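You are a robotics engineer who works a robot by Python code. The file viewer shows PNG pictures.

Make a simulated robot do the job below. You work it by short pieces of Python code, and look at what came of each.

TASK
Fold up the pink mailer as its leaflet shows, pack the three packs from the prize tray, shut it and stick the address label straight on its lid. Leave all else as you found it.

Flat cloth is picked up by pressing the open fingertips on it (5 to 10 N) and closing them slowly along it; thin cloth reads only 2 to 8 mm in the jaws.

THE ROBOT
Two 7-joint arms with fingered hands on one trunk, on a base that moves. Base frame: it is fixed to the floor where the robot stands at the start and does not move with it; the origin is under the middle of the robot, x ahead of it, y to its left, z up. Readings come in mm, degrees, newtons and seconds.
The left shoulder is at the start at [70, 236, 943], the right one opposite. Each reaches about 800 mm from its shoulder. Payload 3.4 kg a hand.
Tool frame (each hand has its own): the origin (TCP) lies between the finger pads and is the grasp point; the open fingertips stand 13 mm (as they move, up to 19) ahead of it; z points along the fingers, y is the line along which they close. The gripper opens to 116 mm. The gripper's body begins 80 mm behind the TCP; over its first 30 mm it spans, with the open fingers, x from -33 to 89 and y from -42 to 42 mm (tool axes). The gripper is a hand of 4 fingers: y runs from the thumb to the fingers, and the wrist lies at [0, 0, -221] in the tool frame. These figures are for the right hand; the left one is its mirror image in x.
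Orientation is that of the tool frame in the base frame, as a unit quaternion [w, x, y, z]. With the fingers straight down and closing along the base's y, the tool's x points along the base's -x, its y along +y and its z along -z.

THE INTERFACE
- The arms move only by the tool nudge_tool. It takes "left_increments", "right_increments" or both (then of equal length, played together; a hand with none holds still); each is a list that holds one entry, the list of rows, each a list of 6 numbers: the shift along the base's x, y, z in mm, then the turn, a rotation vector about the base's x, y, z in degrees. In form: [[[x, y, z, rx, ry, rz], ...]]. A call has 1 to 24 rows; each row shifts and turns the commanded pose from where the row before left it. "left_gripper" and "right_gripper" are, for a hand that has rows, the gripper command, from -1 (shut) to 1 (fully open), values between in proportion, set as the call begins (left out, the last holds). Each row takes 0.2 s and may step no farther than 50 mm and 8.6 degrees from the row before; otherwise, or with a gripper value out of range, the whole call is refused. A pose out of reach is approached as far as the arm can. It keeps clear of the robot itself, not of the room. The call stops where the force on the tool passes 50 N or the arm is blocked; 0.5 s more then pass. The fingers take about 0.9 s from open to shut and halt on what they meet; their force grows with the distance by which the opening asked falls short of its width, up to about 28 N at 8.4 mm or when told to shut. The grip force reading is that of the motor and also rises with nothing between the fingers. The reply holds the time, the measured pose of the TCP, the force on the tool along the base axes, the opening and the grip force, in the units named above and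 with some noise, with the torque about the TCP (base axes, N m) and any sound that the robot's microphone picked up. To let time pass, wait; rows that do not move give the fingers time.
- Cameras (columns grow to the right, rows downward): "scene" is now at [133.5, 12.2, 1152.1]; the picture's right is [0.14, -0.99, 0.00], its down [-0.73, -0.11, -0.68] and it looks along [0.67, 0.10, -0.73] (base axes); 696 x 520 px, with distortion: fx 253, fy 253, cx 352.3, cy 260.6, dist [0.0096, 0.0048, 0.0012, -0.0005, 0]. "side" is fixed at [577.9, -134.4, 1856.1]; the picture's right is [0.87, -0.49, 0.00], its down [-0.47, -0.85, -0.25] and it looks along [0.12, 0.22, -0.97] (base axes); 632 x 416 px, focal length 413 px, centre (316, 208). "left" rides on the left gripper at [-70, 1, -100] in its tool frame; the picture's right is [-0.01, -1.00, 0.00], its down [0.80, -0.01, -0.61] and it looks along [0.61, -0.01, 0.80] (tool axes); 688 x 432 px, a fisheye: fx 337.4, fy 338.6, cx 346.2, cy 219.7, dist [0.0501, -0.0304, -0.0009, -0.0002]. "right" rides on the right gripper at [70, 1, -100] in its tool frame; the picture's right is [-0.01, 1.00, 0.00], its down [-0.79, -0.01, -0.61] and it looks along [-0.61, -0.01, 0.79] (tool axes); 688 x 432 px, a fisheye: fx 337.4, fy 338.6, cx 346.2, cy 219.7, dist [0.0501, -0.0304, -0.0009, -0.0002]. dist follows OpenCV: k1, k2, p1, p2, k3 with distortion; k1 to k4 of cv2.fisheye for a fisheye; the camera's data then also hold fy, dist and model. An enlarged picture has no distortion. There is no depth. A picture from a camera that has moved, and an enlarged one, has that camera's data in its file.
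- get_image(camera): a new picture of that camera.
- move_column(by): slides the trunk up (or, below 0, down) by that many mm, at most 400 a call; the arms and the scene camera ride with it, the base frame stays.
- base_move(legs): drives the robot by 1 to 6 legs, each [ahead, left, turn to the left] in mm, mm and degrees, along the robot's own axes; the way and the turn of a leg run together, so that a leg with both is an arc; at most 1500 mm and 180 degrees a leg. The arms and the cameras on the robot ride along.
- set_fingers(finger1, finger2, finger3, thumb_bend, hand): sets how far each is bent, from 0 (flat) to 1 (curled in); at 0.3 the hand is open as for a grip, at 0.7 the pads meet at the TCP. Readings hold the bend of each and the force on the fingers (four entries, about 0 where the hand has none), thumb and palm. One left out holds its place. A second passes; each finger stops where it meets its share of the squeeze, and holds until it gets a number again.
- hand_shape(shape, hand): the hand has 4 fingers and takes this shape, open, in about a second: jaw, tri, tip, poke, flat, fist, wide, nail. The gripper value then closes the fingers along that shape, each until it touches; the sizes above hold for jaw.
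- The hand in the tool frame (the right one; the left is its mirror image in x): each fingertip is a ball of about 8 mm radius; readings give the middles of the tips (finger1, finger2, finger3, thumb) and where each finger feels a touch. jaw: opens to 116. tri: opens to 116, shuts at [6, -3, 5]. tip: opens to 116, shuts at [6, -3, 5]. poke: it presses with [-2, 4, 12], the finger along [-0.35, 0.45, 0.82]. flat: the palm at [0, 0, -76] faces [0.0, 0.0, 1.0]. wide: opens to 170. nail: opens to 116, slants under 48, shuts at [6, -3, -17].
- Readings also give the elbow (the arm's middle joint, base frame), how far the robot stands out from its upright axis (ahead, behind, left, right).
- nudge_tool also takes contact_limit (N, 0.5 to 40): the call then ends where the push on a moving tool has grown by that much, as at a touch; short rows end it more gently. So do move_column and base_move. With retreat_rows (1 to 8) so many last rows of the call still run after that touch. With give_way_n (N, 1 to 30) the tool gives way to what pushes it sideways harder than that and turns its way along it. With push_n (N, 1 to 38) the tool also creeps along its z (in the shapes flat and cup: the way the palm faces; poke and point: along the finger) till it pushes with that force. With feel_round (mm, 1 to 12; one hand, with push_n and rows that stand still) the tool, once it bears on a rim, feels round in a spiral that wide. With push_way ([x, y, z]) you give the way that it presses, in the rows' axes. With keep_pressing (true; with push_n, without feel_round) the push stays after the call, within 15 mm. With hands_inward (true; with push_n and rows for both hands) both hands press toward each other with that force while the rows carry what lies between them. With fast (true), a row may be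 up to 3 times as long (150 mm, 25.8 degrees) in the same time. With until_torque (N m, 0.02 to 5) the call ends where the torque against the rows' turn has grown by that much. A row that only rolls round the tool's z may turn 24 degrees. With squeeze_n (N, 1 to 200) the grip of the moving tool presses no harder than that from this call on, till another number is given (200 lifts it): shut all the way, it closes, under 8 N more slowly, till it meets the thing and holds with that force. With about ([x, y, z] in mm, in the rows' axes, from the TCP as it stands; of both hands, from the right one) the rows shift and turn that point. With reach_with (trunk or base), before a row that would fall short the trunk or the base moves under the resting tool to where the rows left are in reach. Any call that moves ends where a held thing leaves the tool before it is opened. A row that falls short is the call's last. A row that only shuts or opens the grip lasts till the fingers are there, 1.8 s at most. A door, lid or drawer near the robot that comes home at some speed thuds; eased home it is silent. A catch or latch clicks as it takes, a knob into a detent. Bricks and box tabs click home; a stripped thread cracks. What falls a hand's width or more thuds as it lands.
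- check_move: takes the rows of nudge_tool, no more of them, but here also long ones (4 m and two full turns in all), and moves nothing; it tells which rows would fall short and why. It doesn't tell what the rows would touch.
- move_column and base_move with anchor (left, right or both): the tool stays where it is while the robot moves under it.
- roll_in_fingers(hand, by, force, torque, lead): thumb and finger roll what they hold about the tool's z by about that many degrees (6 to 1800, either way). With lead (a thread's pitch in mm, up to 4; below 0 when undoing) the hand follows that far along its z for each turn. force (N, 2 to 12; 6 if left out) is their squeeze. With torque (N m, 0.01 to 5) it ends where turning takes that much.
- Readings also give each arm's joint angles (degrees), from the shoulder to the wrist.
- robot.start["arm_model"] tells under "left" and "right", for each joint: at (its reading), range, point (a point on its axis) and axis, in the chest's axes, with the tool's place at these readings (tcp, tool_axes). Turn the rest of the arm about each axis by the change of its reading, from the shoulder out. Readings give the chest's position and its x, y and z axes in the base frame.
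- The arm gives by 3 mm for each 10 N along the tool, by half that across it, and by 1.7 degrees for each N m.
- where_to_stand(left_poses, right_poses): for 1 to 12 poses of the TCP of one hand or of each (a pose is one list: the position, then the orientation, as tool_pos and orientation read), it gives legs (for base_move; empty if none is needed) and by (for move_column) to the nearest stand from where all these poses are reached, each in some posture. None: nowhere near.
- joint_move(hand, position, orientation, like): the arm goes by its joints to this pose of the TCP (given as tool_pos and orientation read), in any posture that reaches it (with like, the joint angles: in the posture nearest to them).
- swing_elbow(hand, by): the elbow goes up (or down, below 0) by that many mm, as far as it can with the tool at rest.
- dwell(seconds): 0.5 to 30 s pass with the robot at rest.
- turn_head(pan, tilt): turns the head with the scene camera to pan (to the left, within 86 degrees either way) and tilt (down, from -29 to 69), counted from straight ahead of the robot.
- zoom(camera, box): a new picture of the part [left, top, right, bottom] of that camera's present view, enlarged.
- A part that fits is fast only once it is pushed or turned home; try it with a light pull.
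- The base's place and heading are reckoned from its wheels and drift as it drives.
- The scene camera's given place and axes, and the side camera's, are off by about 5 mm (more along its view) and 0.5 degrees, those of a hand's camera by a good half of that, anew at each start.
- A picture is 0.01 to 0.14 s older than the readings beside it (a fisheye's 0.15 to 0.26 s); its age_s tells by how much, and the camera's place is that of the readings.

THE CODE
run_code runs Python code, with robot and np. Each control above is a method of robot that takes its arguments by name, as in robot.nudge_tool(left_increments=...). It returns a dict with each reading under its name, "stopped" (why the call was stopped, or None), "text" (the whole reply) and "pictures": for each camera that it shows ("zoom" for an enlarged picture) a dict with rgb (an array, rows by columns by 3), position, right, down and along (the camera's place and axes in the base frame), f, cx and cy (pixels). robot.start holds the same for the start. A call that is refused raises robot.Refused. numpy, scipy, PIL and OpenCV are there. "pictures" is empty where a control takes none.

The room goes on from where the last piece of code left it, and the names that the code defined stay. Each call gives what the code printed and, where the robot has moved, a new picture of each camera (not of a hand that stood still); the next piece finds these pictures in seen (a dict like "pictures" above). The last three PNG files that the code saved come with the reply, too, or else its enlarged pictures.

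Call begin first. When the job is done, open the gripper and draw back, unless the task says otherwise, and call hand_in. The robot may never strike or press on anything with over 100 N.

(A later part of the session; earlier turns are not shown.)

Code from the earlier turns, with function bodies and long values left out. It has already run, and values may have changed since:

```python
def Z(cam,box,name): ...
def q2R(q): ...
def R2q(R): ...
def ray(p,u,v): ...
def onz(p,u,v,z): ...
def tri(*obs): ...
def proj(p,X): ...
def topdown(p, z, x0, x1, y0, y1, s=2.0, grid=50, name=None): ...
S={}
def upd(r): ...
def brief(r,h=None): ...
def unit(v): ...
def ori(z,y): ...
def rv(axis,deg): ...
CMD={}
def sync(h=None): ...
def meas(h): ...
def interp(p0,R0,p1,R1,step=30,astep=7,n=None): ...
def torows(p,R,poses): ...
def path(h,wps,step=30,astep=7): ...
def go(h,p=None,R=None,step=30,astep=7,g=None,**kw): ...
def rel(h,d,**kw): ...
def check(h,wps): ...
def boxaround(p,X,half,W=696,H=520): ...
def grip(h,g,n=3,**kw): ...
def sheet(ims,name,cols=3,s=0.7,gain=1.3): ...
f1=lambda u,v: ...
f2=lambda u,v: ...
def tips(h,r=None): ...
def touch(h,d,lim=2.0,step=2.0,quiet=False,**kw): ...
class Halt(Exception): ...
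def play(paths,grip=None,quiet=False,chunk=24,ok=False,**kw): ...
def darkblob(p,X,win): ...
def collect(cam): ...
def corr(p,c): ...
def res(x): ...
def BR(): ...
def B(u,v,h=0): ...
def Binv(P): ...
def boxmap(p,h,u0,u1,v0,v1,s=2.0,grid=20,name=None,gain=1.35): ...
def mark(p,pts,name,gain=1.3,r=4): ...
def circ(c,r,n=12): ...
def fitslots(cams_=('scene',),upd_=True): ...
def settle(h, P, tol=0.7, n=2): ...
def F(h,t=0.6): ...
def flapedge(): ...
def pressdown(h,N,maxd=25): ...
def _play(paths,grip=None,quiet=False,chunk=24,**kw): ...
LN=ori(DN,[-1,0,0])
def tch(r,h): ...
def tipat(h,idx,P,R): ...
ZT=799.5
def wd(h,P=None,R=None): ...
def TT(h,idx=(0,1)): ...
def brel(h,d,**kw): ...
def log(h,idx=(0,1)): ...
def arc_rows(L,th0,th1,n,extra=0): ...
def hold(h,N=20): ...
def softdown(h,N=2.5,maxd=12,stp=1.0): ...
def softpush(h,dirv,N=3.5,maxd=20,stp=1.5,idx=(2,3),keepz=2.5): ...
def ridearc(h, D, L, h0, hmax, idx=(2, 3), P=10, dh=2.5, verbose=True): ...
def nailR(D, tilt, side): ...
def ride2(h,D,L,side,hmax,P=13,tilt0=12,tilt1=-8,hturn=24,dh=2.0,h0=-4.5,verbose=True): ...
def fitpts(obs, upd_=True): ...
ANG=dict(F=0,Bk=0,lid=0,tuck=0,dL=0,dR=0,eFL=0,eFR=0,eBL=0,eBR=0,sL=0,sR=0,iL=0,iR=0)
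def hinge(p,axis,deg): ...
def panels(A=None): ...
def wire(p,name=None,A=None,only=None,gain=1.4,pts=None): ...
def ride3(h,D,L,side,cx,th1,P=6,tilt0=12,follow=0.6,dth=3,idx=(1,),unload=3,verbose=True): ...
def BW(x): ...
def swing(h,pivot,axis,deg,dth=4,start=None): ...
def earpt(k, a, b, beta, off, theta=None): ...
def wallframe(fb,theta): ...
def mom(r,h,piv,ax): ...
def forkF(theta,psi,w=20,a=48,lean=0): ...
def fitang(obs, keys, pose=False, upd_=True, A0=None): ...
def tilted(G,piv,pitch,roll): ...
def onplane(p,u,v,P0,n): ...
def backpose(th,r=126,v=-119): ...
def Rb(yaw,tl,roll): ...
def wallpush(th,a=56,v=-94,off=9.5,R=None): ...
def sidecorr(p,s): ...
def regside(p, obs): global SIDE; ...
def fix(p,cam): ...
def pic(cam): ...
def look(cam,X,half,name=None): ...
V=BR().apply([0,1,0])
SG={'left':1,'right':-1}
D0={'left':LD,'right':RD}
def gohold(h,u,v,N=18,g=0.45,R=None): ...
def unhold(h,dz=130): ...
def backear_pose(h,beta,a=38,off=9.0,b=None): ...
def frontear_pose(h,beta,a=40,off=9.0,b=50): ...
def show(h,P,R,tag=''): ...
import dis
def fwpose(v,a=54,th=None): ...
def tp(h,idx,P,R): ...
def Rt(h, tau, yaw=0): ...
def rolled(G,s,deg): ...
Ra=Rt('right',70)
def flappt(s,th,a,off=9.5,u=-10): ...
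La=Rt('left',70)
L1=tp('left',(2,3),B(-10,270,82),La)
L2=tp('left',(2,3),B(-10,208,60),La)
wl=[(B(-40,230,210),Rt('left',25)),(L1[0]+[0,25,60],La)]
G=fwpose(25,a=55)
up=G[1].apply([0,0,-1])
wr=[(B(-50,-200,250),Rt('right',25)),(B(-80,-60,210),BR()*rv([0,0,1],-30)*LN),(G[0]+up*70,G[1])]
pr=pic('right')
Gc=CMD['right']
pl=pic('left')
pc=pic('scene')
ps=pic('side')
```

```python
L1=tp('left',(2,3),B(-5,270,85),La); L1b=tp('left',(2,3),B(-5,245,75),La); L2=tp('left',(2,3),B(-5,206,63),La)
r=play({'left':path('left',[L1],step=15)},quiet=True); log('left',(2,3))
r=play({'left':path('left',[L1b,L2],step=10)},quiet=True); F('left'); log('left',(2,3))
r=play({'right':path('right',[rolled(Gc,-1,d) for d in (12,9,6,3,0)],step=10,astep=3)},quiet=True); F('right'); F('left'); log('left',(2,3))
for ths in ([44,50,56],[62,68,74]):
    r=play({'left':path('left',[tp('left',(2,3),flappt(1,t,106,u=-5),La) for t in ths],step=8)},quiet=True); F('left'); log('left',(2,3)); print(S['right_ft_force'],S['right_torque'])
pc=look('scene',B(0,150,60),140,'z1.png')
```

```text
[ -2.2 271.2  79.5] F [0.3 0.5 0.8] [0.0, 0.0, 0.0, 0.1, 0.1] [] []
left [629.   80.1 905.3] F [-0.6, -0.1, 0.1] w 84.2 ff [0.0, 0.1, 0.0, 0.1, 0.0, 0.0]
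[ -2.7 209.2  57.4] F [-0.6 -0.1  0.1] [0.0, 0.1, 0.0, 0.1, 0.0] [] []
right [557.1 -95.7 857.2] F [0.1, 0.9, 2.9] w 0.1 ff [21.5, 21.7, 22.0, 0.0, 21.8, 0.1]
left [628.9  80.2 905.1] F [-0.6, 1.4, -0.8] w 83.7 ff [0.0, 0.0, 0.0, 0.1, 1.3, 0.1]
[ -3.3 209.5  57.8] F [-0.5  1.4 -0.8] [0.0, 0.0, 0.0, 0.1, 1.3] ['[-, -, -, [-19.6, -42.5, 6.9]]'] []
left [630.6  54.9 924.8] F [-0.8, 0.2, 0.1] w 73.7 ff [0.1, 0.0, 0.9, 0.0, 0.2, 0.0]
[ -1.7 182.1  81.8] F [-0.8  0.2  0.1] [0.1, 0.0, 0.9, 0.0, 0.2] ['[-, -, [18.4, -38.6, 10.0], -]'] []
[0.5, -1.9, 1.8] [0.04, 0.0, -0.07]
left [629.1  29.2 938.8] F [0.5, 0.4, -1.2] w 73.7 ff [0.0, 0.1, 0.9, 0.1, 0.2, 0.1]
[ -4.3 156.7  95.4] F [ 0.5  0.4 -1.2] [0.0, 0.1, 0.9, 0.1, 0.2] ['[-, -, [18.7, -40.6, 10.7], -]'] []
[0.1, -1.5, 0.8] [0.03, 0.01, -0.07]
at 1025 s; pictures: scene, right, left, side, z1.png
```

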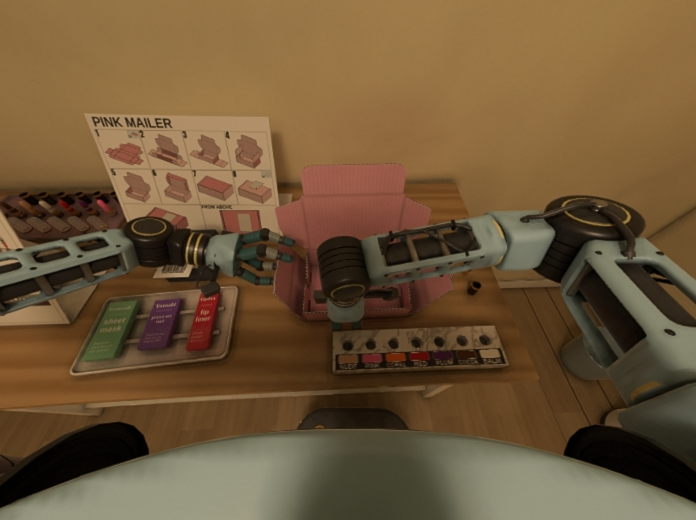

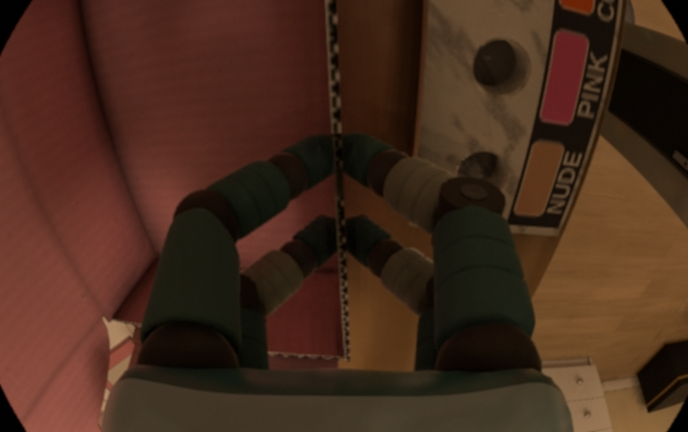

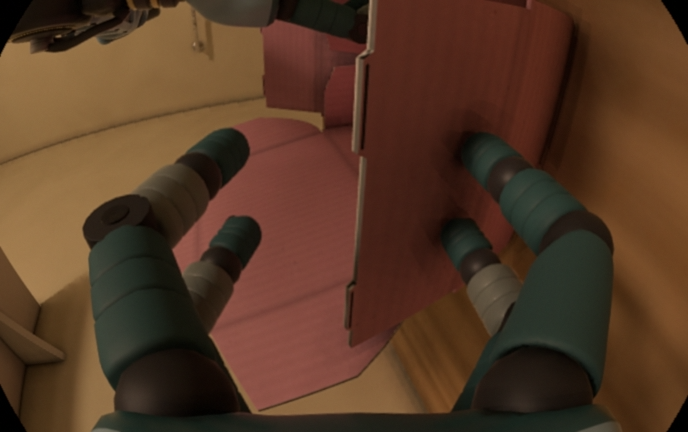

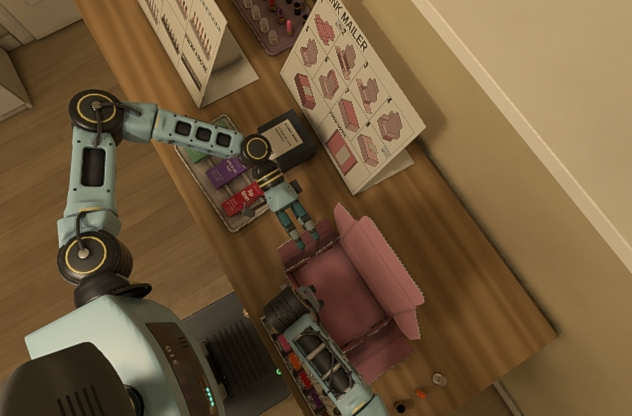

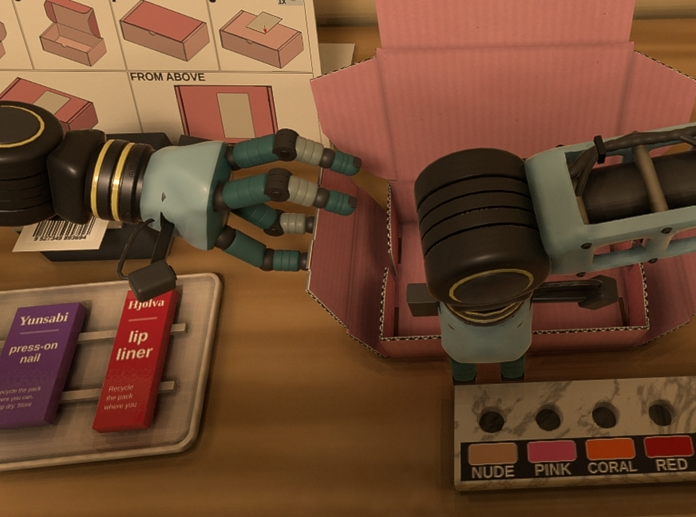

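```python
for ths in ([80,85,90],[94,98]):
    r=play({'left':path('left',[tp('left',(2,3),flappt(1,t,104,u=-5),La) for t in ths],step=8)},quiet=True); F('left'); log('left',(2,3)); print(S['right_ft_force'],S['right_torque'])
pc=look('scene',B(0,120,80),140,'z1.png')
ps=look('side',B(0,60,60),200,'z2.png')
```

```text
left [631.1   0.6 942.9] F [1.0, 0.2, 0.7] w 83.6 ff [0.1, 0.0, 0.7, 0.0, 0.2, 0.0]
[ -4.3 129.6  95.5] F [1.  0.2 0.7] [0.1, 0.0, 0.7, 0.0, 0.2] ['[-, -, [18.7, -46.8, 12.5], -]'] []
[-0.7, -0.7, -0.7] [-0.11, 0.01, -0.05]
left [634.1 -15.7 947.4] F [0.8, 4.0, 0.7] w 81.5 ff [0.1, 0.0, 1.7, 0.1, 2.2, 0.0]
[ -1.7 115.   99.4] F [1.  4.  0.7] [0.1, 0.0, 1.7, 0.1, 2.2] ['[-, -, [17.4, -54.4, 11.9], [-21.9, -54.5, 12.5]]'] []
[-0.4, -4.4, -0.3] [0.0, 0.01, -0.22]
at 1030 s; pictures: scene, left, side, z1.png, z2.png
```

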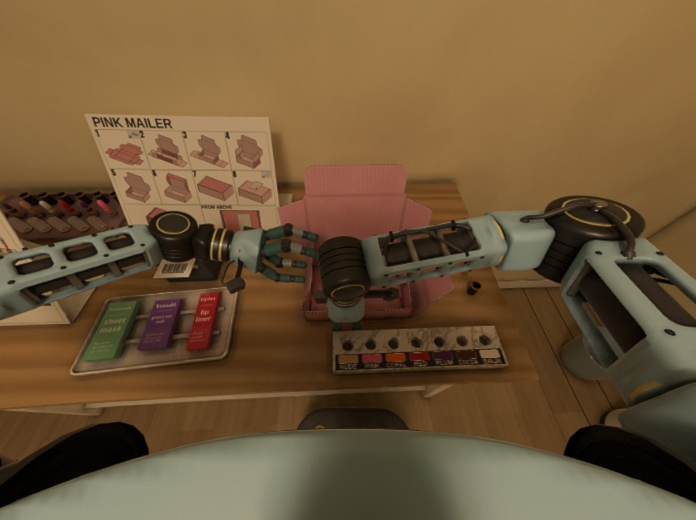

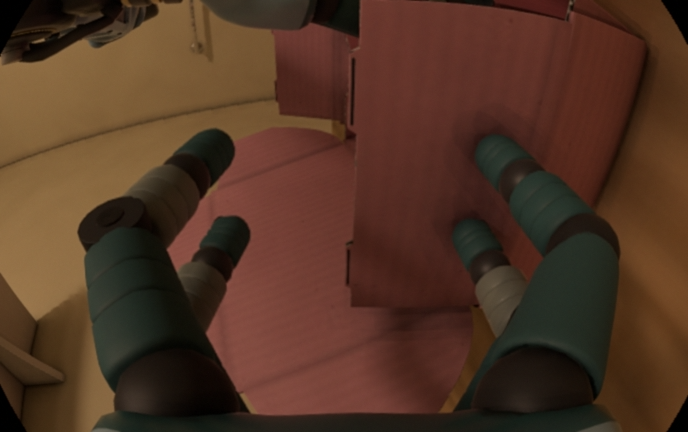

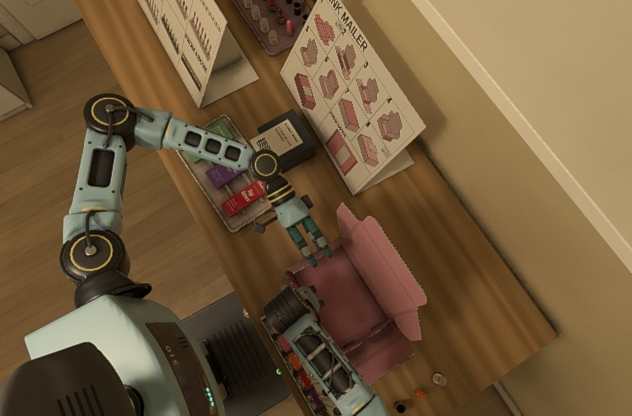

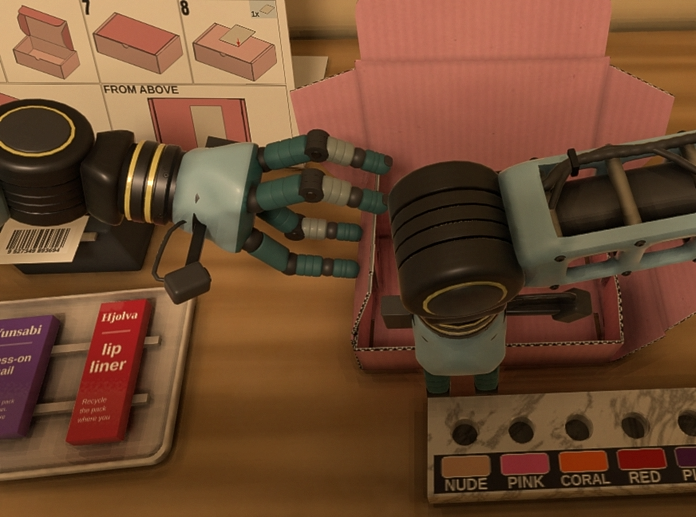

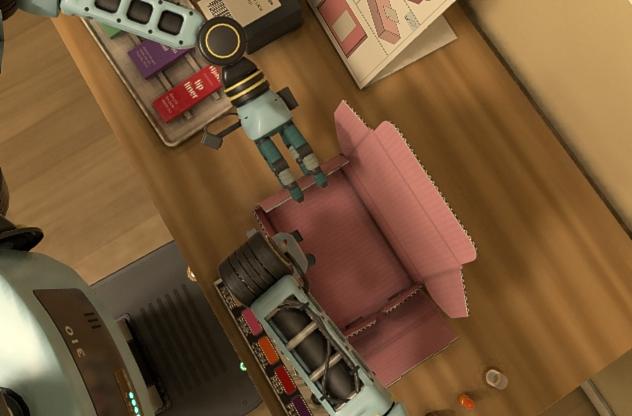

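```python
r=play({'left':path('left',[tp('left',(2,3),flappt(1,t,104,u=-5),La) for t in (90,80,70,60,52)],step=12)},quiet=True); log('left',(2,3))
r=play({'left':path('left',[tp('left',(2,3),B(-10,245,100),La),tp('left',(2,3),B(-10,275,150),La)],step=15)},quiet=True)
grip('right',-0.48,n=4,squeeze_n=200,quiet=True,ok=True)
r=play({'right':path('right',[(Gc[0]+up*70,Gc[1]),(B(-50,-42,170),BR()*rv([0,0,1],-45)*LN),(B(-15,-42,160),BR()*D0['right'])],step=20)},quiet=True)
ANG['sL']=60
pr=pic('right'); wire(pr,'rw.png')
pc=look('scene',B(20,0,80),230); wire(pc,'z1w.png')
ps=look('side',B(20,0,60),230); wire(ps,'z2w.png')
```

```text
[ -2.4 186.3  72. ] F [-0.  -0.4  0.7] [0.0, 0.0, 0.1, 0.0, 0.0] [] []
at 1041 s; pictures: scene, right, left, side, rw.png, z1w.png, z2w.png
```

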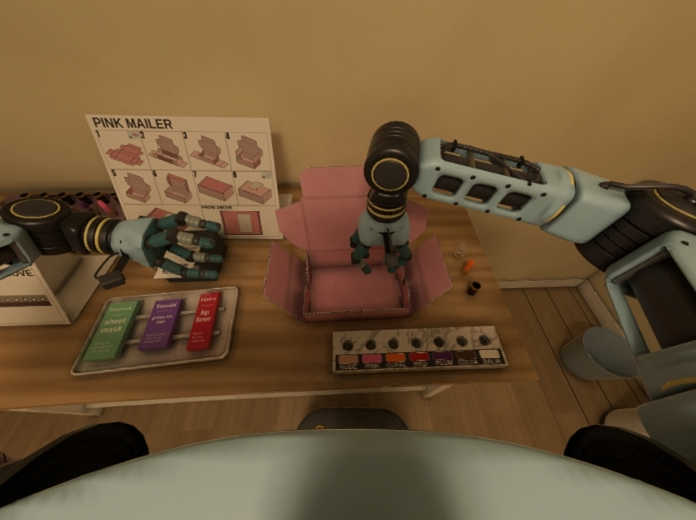

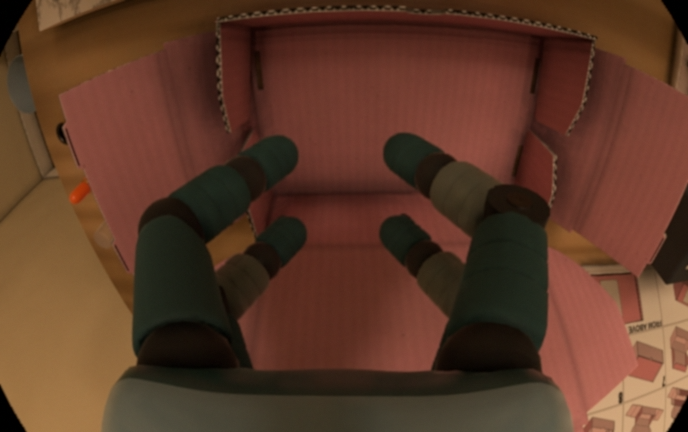

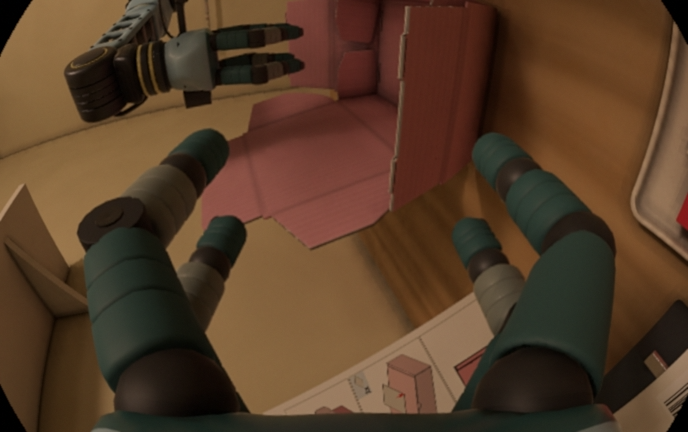

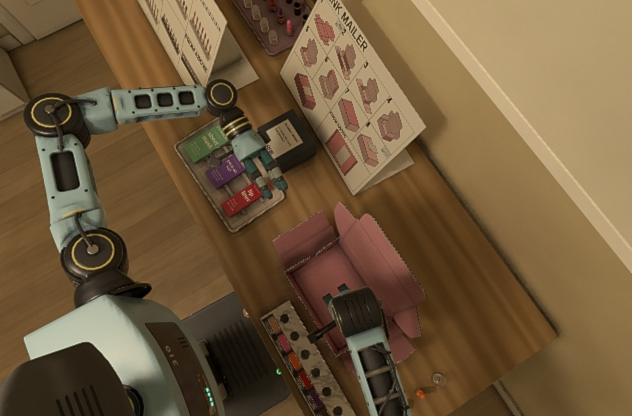

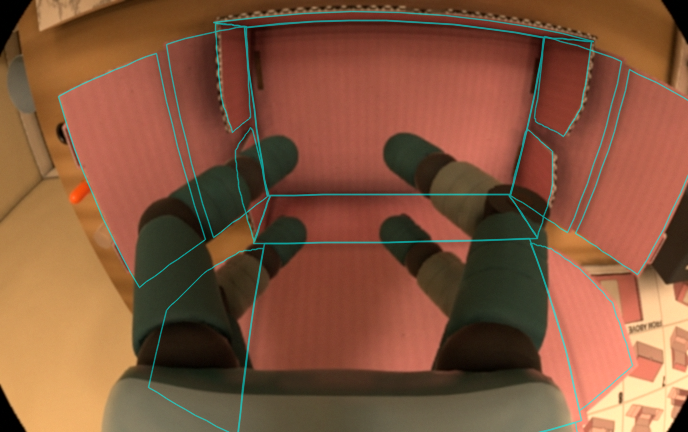

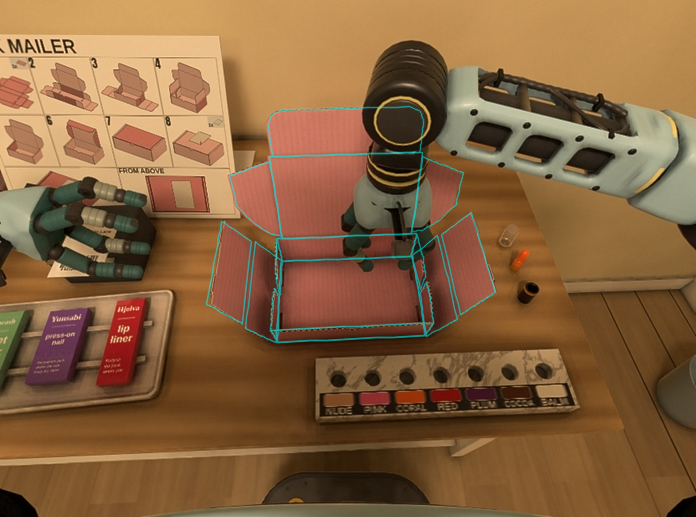

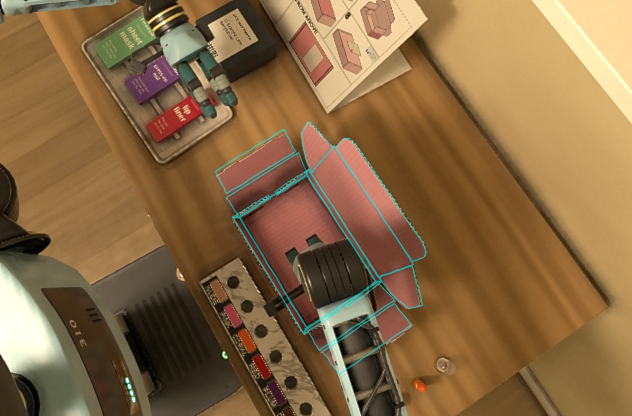

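```python
gohold('right',-5,-40,N=18,g=-0.14)
def tipin(th,phi,a=45,off=9.5,p1=None):
    # side wall angle th (90=up), roll phi; returns (s,h) of inner tip centre
    t=np.radians(th); p1=min(phi/2,90) if p1 is None else p1
    T1=np.array([115.5+68*np.cos(t),1.5+68*np.sin(t)])
    t2=t+np.radians(p1); T2=T1+7.5*np.array([np.cos(t2),np.sin(t2)])
    t3=t+np.radians(phi); d=np.array([np.cos(t3),np.sin(t3)]); n=np.array([np.sin(t3),-np.cos(t3)])
    return T2+a*d+off*n
def vpose(h,ti,tau=None,w=None,to=None,u=1):
    ti=np.array(ti,float)
    if to is not None:
        d=ti-np.array(to,float); w=np.linalg.norm(d)-16; tau=np.degrees(np.arctan2(d[1],-d[0]))
    R=Rt(h,tau)
    P=B(u,SG[h]*ti[0],ti[1])-R.apply([0,w/2+8,5])
    return (P,R),w,tau
def vstep(h,specs,u=1,step=6,**kw):
    for sp in specs:
        G,w,tau=vpose(h,u=u,**sp)
        r=play({h:path(h,[G],step=step,astep=3)},grip={h:max(-1,w/58-1)},quiet=True,ok=True,**kw)
        T=[Binv(x) for x in tips(h)]
        print('w %.0f/%.0f tau %.0f'%(w,S[h+'_gripper_width'],tau),'in',np.round(np.mean(T[:2],0)[1:],1),'cmd',np.round(sp['ti'],1),'out',np.round(np.mean(T[2:],0)[1:],1),'F',np.round(BR().inv().apply(S[h+'_ft_force']),1),S[h+'_finger forces'],r['stopped'] or '',[l for l in r['text'].split('\n') if 'sound' in l or 'click' in l or 'heard' in l])
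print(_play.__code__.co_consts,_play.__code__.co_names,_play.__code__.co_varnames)
S0=[dict(ti=tipin(t,0,a),tau=ta,w=w) for t,a,ta,w in [(50,52,58,40),(58,51,58,40),(66,50,56,44),(74,48,52,52),(82,46,48,60),(90,45,45,69)]]
S1=[dict(ti=tipin(90,p),tau=45,w=69) for p in (15,30,45,60,75)]
S2=[dict(ti=tipin(90,p),to=(125,25)) for p in (90,105,120,135,150,165,180)]
for sp in S0+S1+S2:
    G,w,tau=vpose('left',**sp); show('left',*G,'w%.0f tau%.0f'%(w,tau))
check('left',[vpose('left',**sp)[0] for sp in S0+S1+S2])
```

```text
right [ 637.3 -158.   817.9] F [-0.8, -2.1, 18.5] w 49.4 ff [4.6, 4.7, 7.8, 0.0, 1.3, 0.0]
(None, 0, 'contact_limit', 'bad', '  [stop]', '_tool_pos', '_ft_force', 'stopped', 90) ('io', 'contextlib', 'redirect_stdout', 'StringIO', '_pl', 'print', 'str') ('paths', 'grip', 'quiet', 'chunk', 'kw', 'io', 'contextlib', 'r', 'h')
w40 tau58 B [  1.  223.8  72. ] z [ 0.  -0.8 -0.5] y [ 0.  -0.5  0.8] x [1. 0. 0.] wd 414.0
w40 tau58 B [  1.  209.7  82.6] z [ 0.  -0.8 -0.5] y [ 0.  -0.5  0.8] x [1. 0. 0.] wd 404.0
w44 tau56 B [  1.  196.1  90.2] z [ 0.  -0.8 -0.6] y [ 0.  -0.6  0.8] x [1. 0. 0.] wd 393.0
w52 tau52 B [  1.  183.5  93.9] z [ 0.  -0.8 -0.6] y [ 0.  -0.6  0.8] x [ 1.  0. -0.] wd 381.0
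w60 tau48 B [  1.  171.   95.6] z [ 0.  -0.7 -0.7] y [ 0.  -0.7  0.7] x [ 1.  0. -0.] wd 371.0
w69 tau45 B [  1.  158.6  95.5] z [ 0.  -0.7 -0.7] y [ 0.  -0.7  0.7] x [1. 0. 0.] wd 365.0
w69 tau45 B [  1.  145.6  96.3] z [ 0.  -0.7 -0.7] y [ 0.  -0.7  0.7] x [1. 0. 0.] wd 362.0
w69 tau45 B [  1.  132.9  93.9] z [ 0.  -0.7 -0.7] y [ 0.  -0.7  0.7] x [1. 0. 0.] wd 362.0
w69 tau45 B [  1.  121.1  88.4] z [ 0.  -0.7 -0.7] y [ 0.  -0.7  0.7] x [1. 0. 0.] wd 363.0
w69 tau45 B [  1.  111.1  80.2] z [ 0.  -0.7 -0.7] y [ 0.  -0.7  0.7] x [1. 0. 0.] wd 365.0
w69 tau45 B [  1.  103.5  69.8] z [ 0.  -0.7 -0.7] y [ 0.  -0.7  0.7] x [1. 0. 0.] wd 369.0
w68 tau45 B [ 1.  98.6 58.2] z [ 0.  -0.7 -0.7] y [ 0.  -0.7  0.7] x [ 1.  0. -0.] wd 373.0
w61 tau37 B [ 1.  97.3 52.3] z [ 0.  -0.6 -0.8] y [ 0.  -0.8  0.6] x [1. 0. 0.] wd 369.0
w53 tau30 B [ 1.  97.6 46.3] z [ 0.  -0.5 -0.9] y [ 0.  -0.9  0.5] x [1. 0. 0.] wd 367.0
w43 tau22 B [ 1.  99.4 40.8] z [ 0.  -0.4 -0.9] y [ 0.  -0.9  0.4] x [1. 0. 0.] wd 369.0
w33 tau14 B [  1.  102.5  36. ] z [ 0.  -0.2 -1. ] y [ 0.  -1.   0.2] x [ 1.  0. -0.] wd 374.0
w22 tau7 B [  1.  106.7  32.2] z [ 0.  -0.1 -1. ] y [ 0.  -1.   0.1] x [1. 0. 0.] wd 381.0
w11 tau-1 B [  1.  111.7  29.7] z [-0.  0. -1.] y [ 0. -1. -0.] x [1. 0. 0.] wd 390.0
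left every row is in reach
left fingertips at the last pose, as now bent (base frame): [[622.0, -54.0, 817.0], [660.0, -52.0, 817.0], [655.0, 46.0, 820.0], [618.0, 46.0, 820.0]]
at 1046 s; pictures: scene, right, side
```

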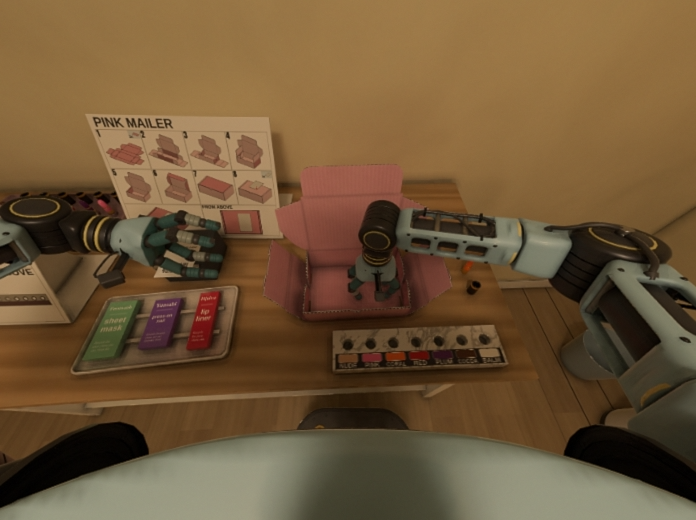

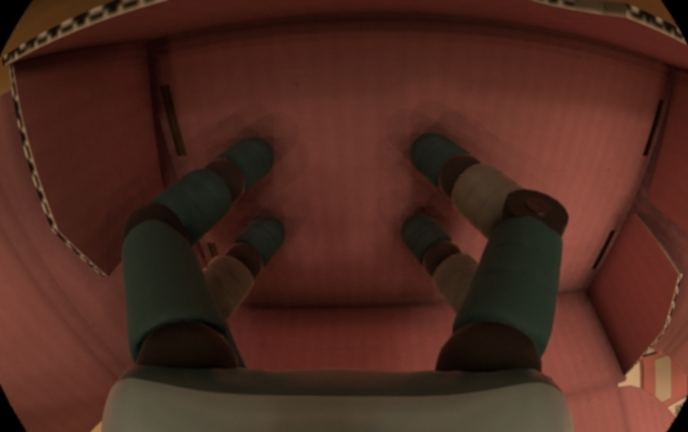

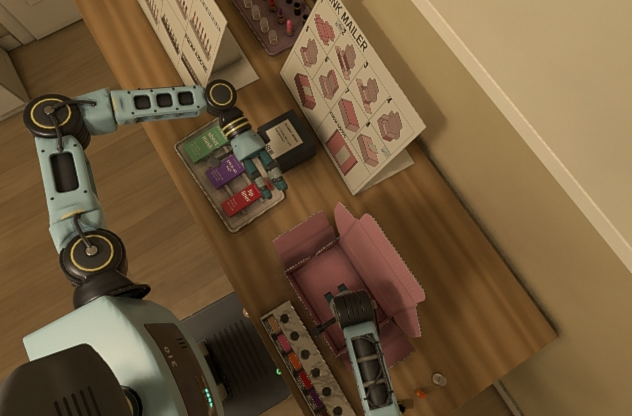

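```python
ins=[i.opname for i in dis.get_instructions(grip)]
print(ins)
assert ins.count('BUILD_MAP')>=2
G0,w,tau=vpose('left',**S0[0])
grip('left',w/58-1,n=4,quiet=True)
r=play({'left':path('left',[(G0[0]+V*25+[0,0,45],G0[1]),(G0[0]+V*8+[0,0,8],G0[1])],step=15,astep=5)},quiet=True)
vstep('left',S0+S1[:3])
pc=look('scene',B(0,100,80),120,'z1.png')
ps=look('side',B(0,60,60),160,'z2.png')
```

```text
['RESUME', 'LOAD_GLOBAL', 'LOAD_FAST', 'LOAD_GLOBAL', 'LOAD_FAST', 'BINARY_SUBSCR', 'BUILD_LIST', 'LOAD_FAST', 'BINARY_OP', 'BUILD_MAP', 'BUILD_TUPLE', 'LOAD_CONST', 'LOAD_FAST_LOAD_FAST', 'BUILD_MAP', 'BUILD_MAP', 'LOAD_FAST', 'DICT_MERGE', 'CALL_FUNCTION_EX', 'RETURN_VALUE']
w 40/39 tau 58 in [205.9  88.5] cmd [204.7  93.1] out [235.5  40.8] F [ 0.1  0.1 -0.7] [0.0, 0.0, 0.1, 0.0, 0.0, 0.0]  []
w 40/39 tau 58 in [191.7  99.3] cmd [190.6 103.7] out [221.3  51.6] F [ 0.2 -0.1  0.2] [0.0, 0.0, 0.1, 0.0, 0.1, 0.0]  []
w 44/43 tau 56 in [177.4 107.7] cmd [175.2 112.3] out [210.1  58.2] F [-1.1  0.2 -0.2] [0.0, 0.3, 0.1, 0.1, 0.1, 0.0]  []
w 52/51 tau 52 in [161.4 111.4] cmd [158.7 117.6] out [203.8  59. ] F [-1.1  0.2  0.5] [0.1, 0.3, 0.0, 0.0, 0.0, 0.0]  []
w 60/60 tau 48 in [142.8 114.4] cmd [141.8 120.5] out [194.5  58.3] F [-0.5  0.  -0.3] [0.1, 0.3, 0.0, 0.1, 0.1, 0.1]  []
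w 69/69 tau 45 in [125.5 117.7] cmd [125. 122.] out [186.7  57.1] F [-0.2  0.9 -0.7] [0.0, 0.5, 0.0, 0.1, 0.0, 0.0]  []
w 69/69 tau 45 in [114.8 116.6] cmd [112.1 122.9] out [175.6  56.8] F [0.8 1.8 0.4] [0.0, 1.7, 0.0, 0.1, 0.1, 0.0]  []
w 69/69 tau 45 in [100.2 114.5] cmd [ 99.3 120.5] out [161.1  54. ] F [0.2 2.5 1. ] [0.5, 1.8, 0.0, 0.0, 0.0, 0.0]  []
w 69/70 tau 45 in [ 88.9 108.9] cmd [ 87.5 115. ] out [149.5  48.9] F [0.3 3.6 1.7] [0.1, 2.4, 0.0, 0.0, 0.0, 0.0]  []
at 1063 s; pictures: scene, left, side, z1.png, z2.png
```

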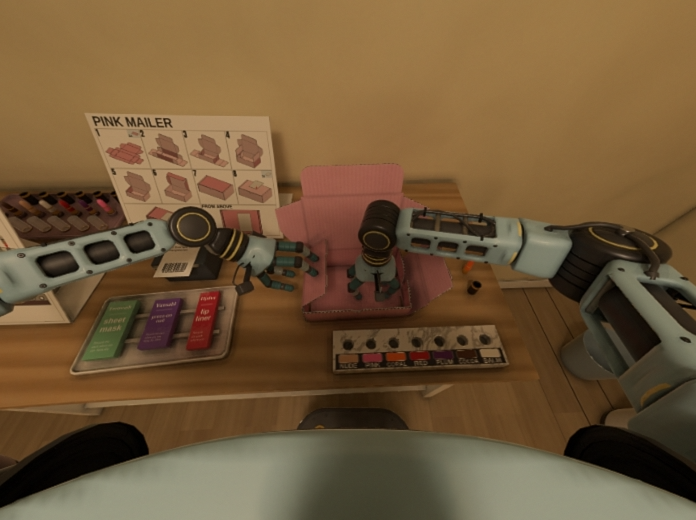

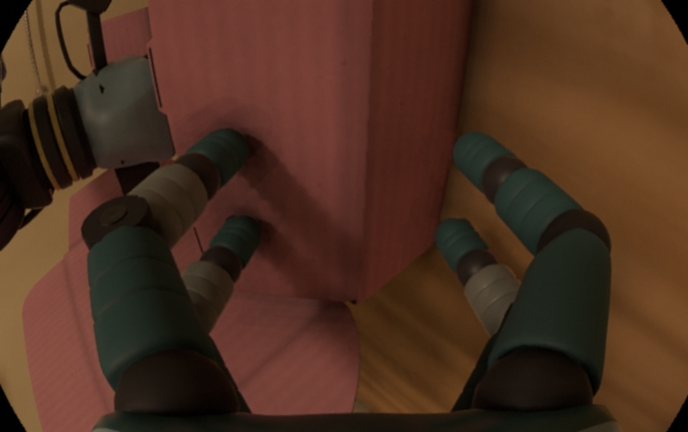

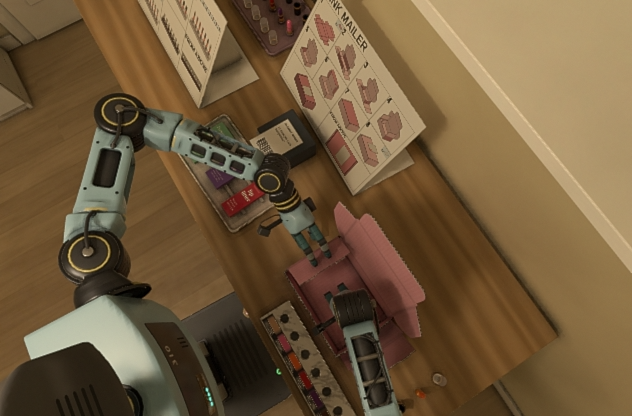

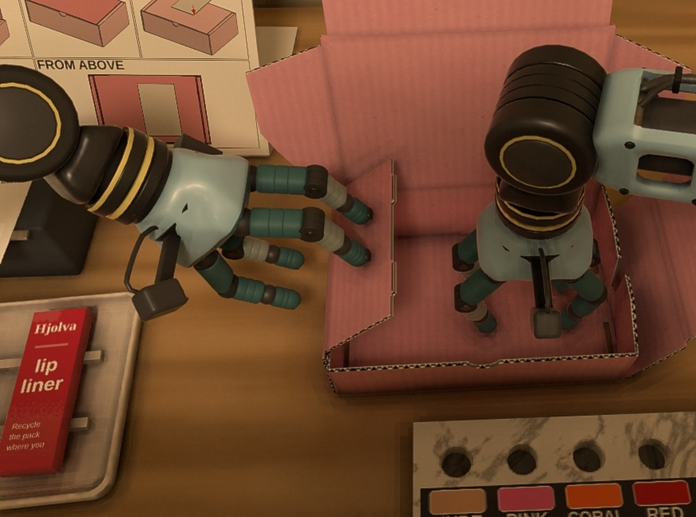

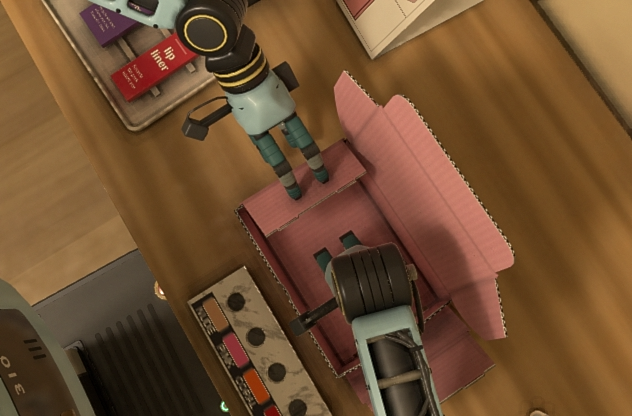

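```python
dz=np.array([0,4.0])
S1b=[dict(ti=tipin(90,p)+dz,tau=45,w=69) for p in (60,75)]
S2=[dict(ti=tipin(90,p)+dz,to=np.array((124.5,27))+dz) for p in (90,100,110,120)]
vstep('left',S1b+S2)
pc=look('scene',B(0,90,50),110,'z1.png')
ps=look('side',B(0,60,60),140,'z2.png')
```

```text
w 69/69 tau 45 in [ 80.4 107. ] cmd [ 77.5 110.7] out [141.1  45.6] F [0.7 1.5 1.6] [2.0, 0.4, 0.1, 0.0, 0.0, 0.1]  []
w 69/70 tau 45 in [70.9 93.4] cmd [ 69.9 100.3] out [132.3  33.2] F [0.4 2.5 1.9] [1.4, 1.0, 0.0, 0.1, 0.1, 0.0]  []
w 66/71 tau 44 in [62.5 86.3] cmd [65.2 88.3] out [126.3  25. ] F [-0.4  1.1  1.3] [0.9, 0.7, 0.0, 0.0, 0.2, 0.0]  []
w 62/57 tau 39 in [67.8 72.1] cmd [63.8 79.9] out [123.2  26.7] F [0.7 2.7 1.8] [0.7, 1.4, 2.0, 0.0, 1.2, 0.0]  []
w 57/52 tau 34 in [69.9 62.3] cmd [63.8 71.3] out [125.6  26.6] F [0.7 2.4 1.3] [1.1, 0.9, 1.6, 0.0, 1.0, 0.1]  []
w 51/48 tau 28 in [71.2 57.5] cmd [65.3 63. ] out [126.6  27.9] F [-2.5  1.1  1.9] [0.6, 1.0, 1.2, 0.0, 0.6, 0.0]  []
at 1070 s; pictures: scene, left, side, z1.png, z2.png
```

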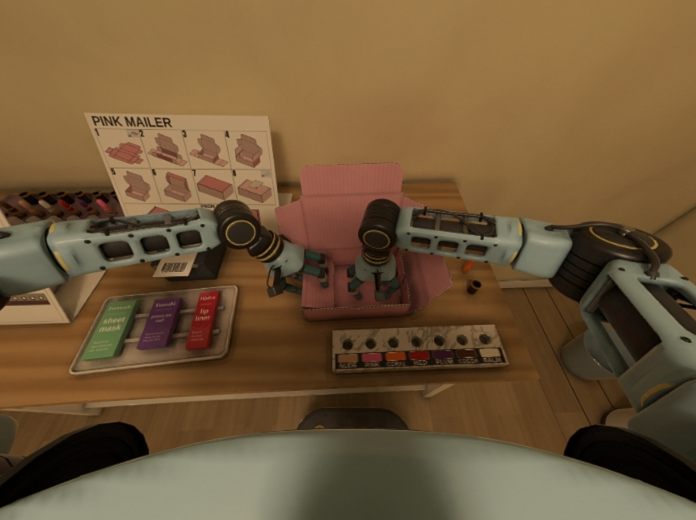

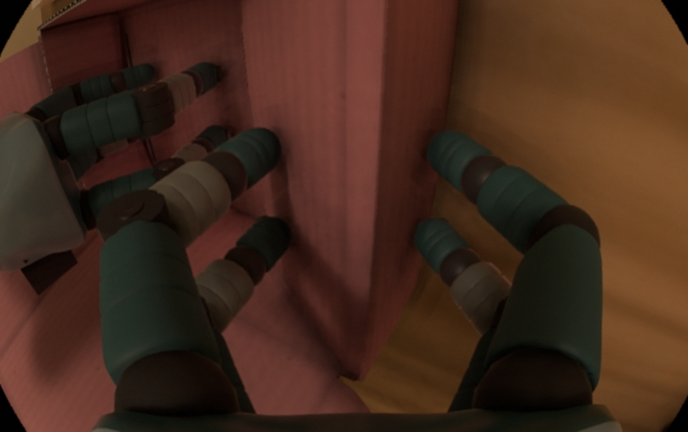

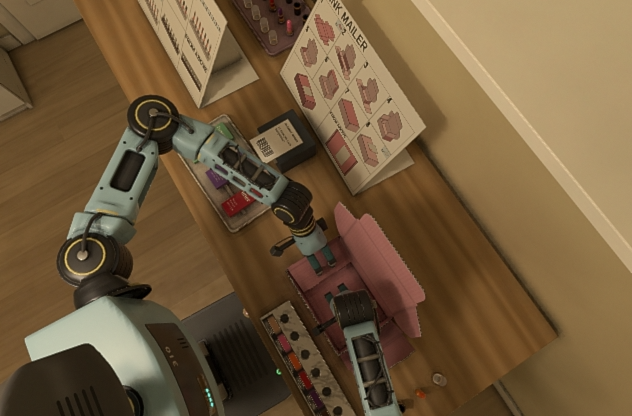

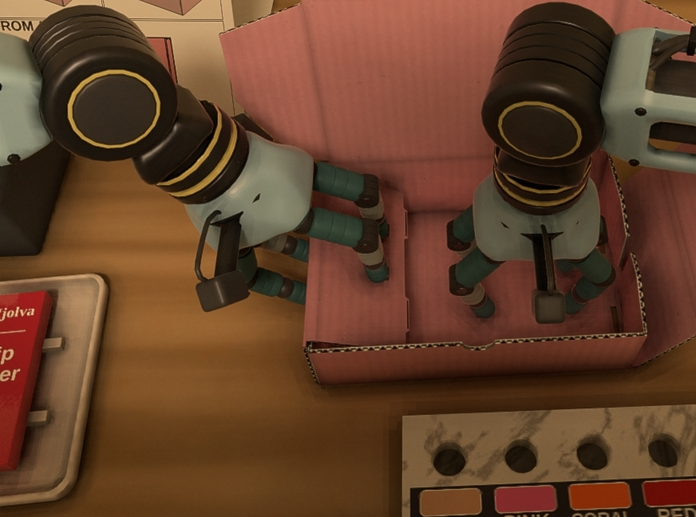

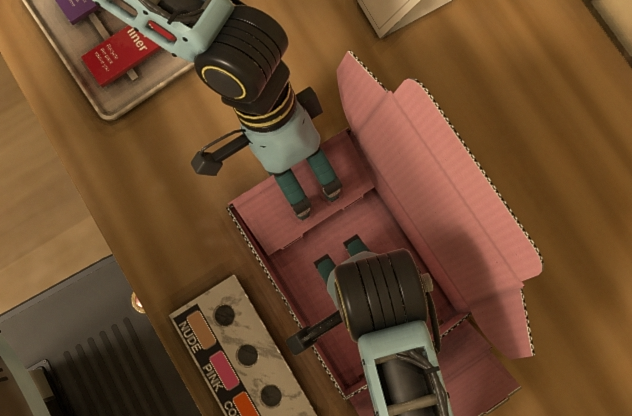

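```python
dz=np.array([0,3.0])
S3=[dict(ti=tipin(90,p)+dz,to=np.array((124.5,26))+dz) for p in (132,144,155,165)]
vstep('left',S3)
pr=look('right',B(0,105,10),70,'z1.png')
pc=look('scene',B(0,90,30),90,'z2.png')
```

```text
w 44/42 tau 23 in [75.5 47. ] cmd [68.9 52.5] out [126.  27.] F [-0.7  1.7  3.1] [1.8, 1.5, 3.0, 0.0, 1.1, 0.1]  []
w 36/33 tau 17 in [85.  37.3] cmd [74.2 44. ] out [123.9  25.4] F [-0.3  4.8  0.4] [1.7, 1.7, 6.0, 0.0, 3.3, 0.1]  []
w 29/30 tau 11 in [87.9 34.2] cmd [80.6 37.4] out [125.1  27.9] F [0.1 1.5 2.2] [0.7, 1.4, 3.0, 0.0, 0.9, 0.0]  []
w 21/29 tau 5 in [91.5 32.1] cmd [87.2 32.5] out [123.4  28. ] F [ 0.6 -1.   7.6] [21.2, 20.3, 19.7, 0.1, 17.1, 0.1]  []
at 1075 s; pictures: scene, left, side, z1.png, z2.png
```

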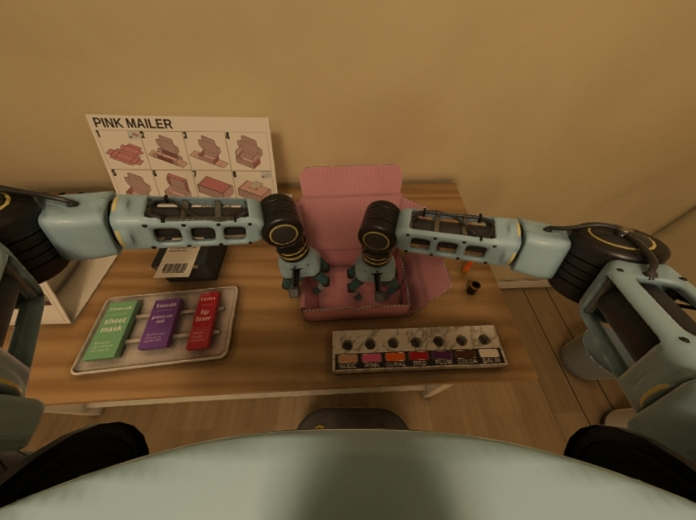

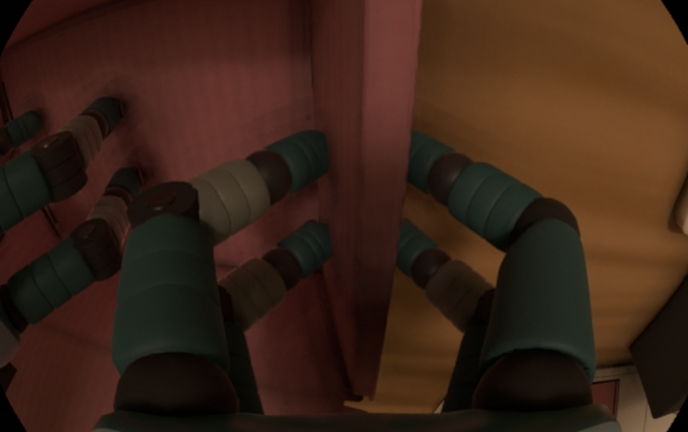

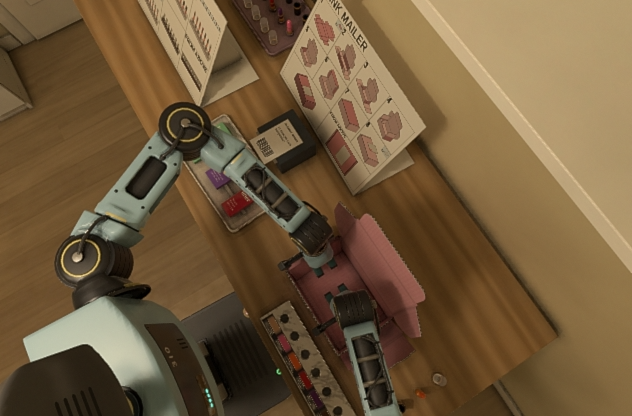

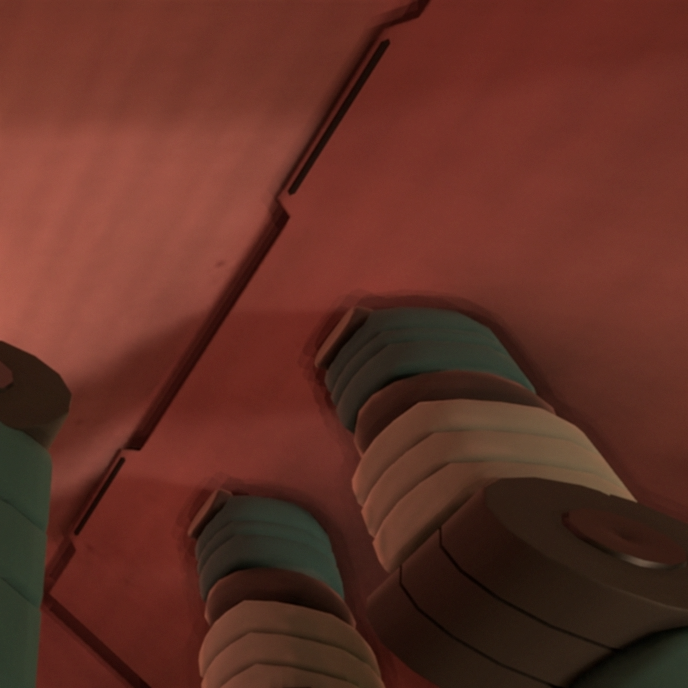

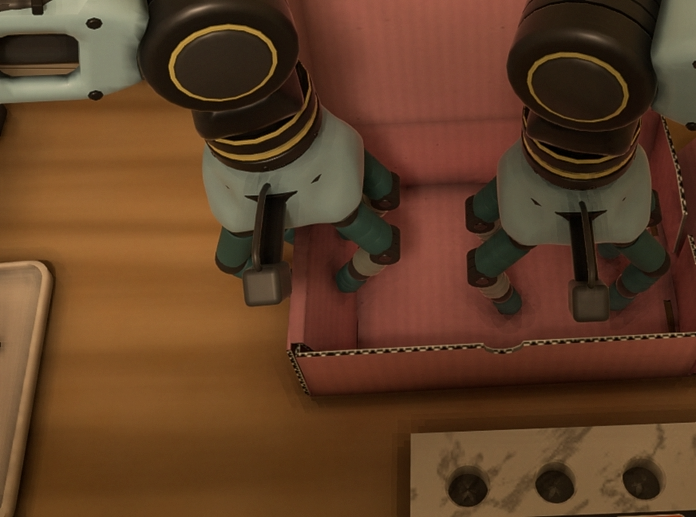

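```python
for uv in [(387,42),(291,192),(124,458),(78,532),(285,212),(140,445)]:
    print(uv,np.round(Binv(onz(pr,*uv,ZT+3)),1))
F('left'); print(S['left_fingertips'],S['left_touch'],S['left_grasp_force'],S['left_torque'])
print(S['text'][-600:])
pr2=look('right',B(-40,105,5),30,'z1.png')
pl2=look('left',B(0,100,20),70,'z2.png')
pc=look('scene',B(-70,110,50),45,'z3.png')
```

```text
(387, 42) [-50.2  92.    3. ]
(291, 192) [-27.6  92.1   3. ]
(124, 458) [30.2 93.   3. ]
(78, 532) [52.6 93.4  3. ]
(285, 212) [-24.1  93.2   3. ]
(140, 445) [26.7 94.6  3. ]
left [640.6 -11.4 831.5] F [1.3, -0.9, 7.6] w 28.9 ff [20.4, 20.1, 19.3, 0.0, 16.5, 0.1]
[[-18.9, 13.4, 1.5], [19.3, 13.3, 1.0], [19.4, -18.8, 3.1], [-19.4, -18.9, 1.6]] [[-18.9, 8.7, 2.3], [19.0, 8.4, 2.3], [19.5, -14.2, 2.6], [-19.0, -14.4, 3.0]] 25.2 [-0.23, -0.01, 0.05]
 1.5, 0.0]
right_fingertips: [[18.8, 34.2, 5.3], [-19.1, 33.8, 5.5], [-19.6, -33.4, 5.4], [19.7, -32.9, 4.5]]
right_touch: [[17.5, 36.9, 13.9], [-18.9, 36.1, 13.5], [-18.8, -35.6, 12.7], [16.3, -36.0, 12.8]]
right_joint angles: [71.0, 25.5, -90.6, 99.5, 71.7, -84.1, -17.8]
right_elbow: [527.9, -442.5, 1080.7]
trunk travel left (down, up): [-668.0, 272.0]
robot x, y, heading: [221.0, -112.2, -0.7]
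stands out: [465.0, 263.0, 457.0, 385.0]
chest position: [219.4, -110.8, 1161.8]
chest axes: [[0.9999, -0.0103, -0.0008], [0.0103, 0.9999, -0.0003], [0.0008, 0.0003, 1.0]]
head pan, tilt: [-0.1, 55.0]
at 1075 s; pictures: scene, side, z1.png, z2.png, z3.png
```

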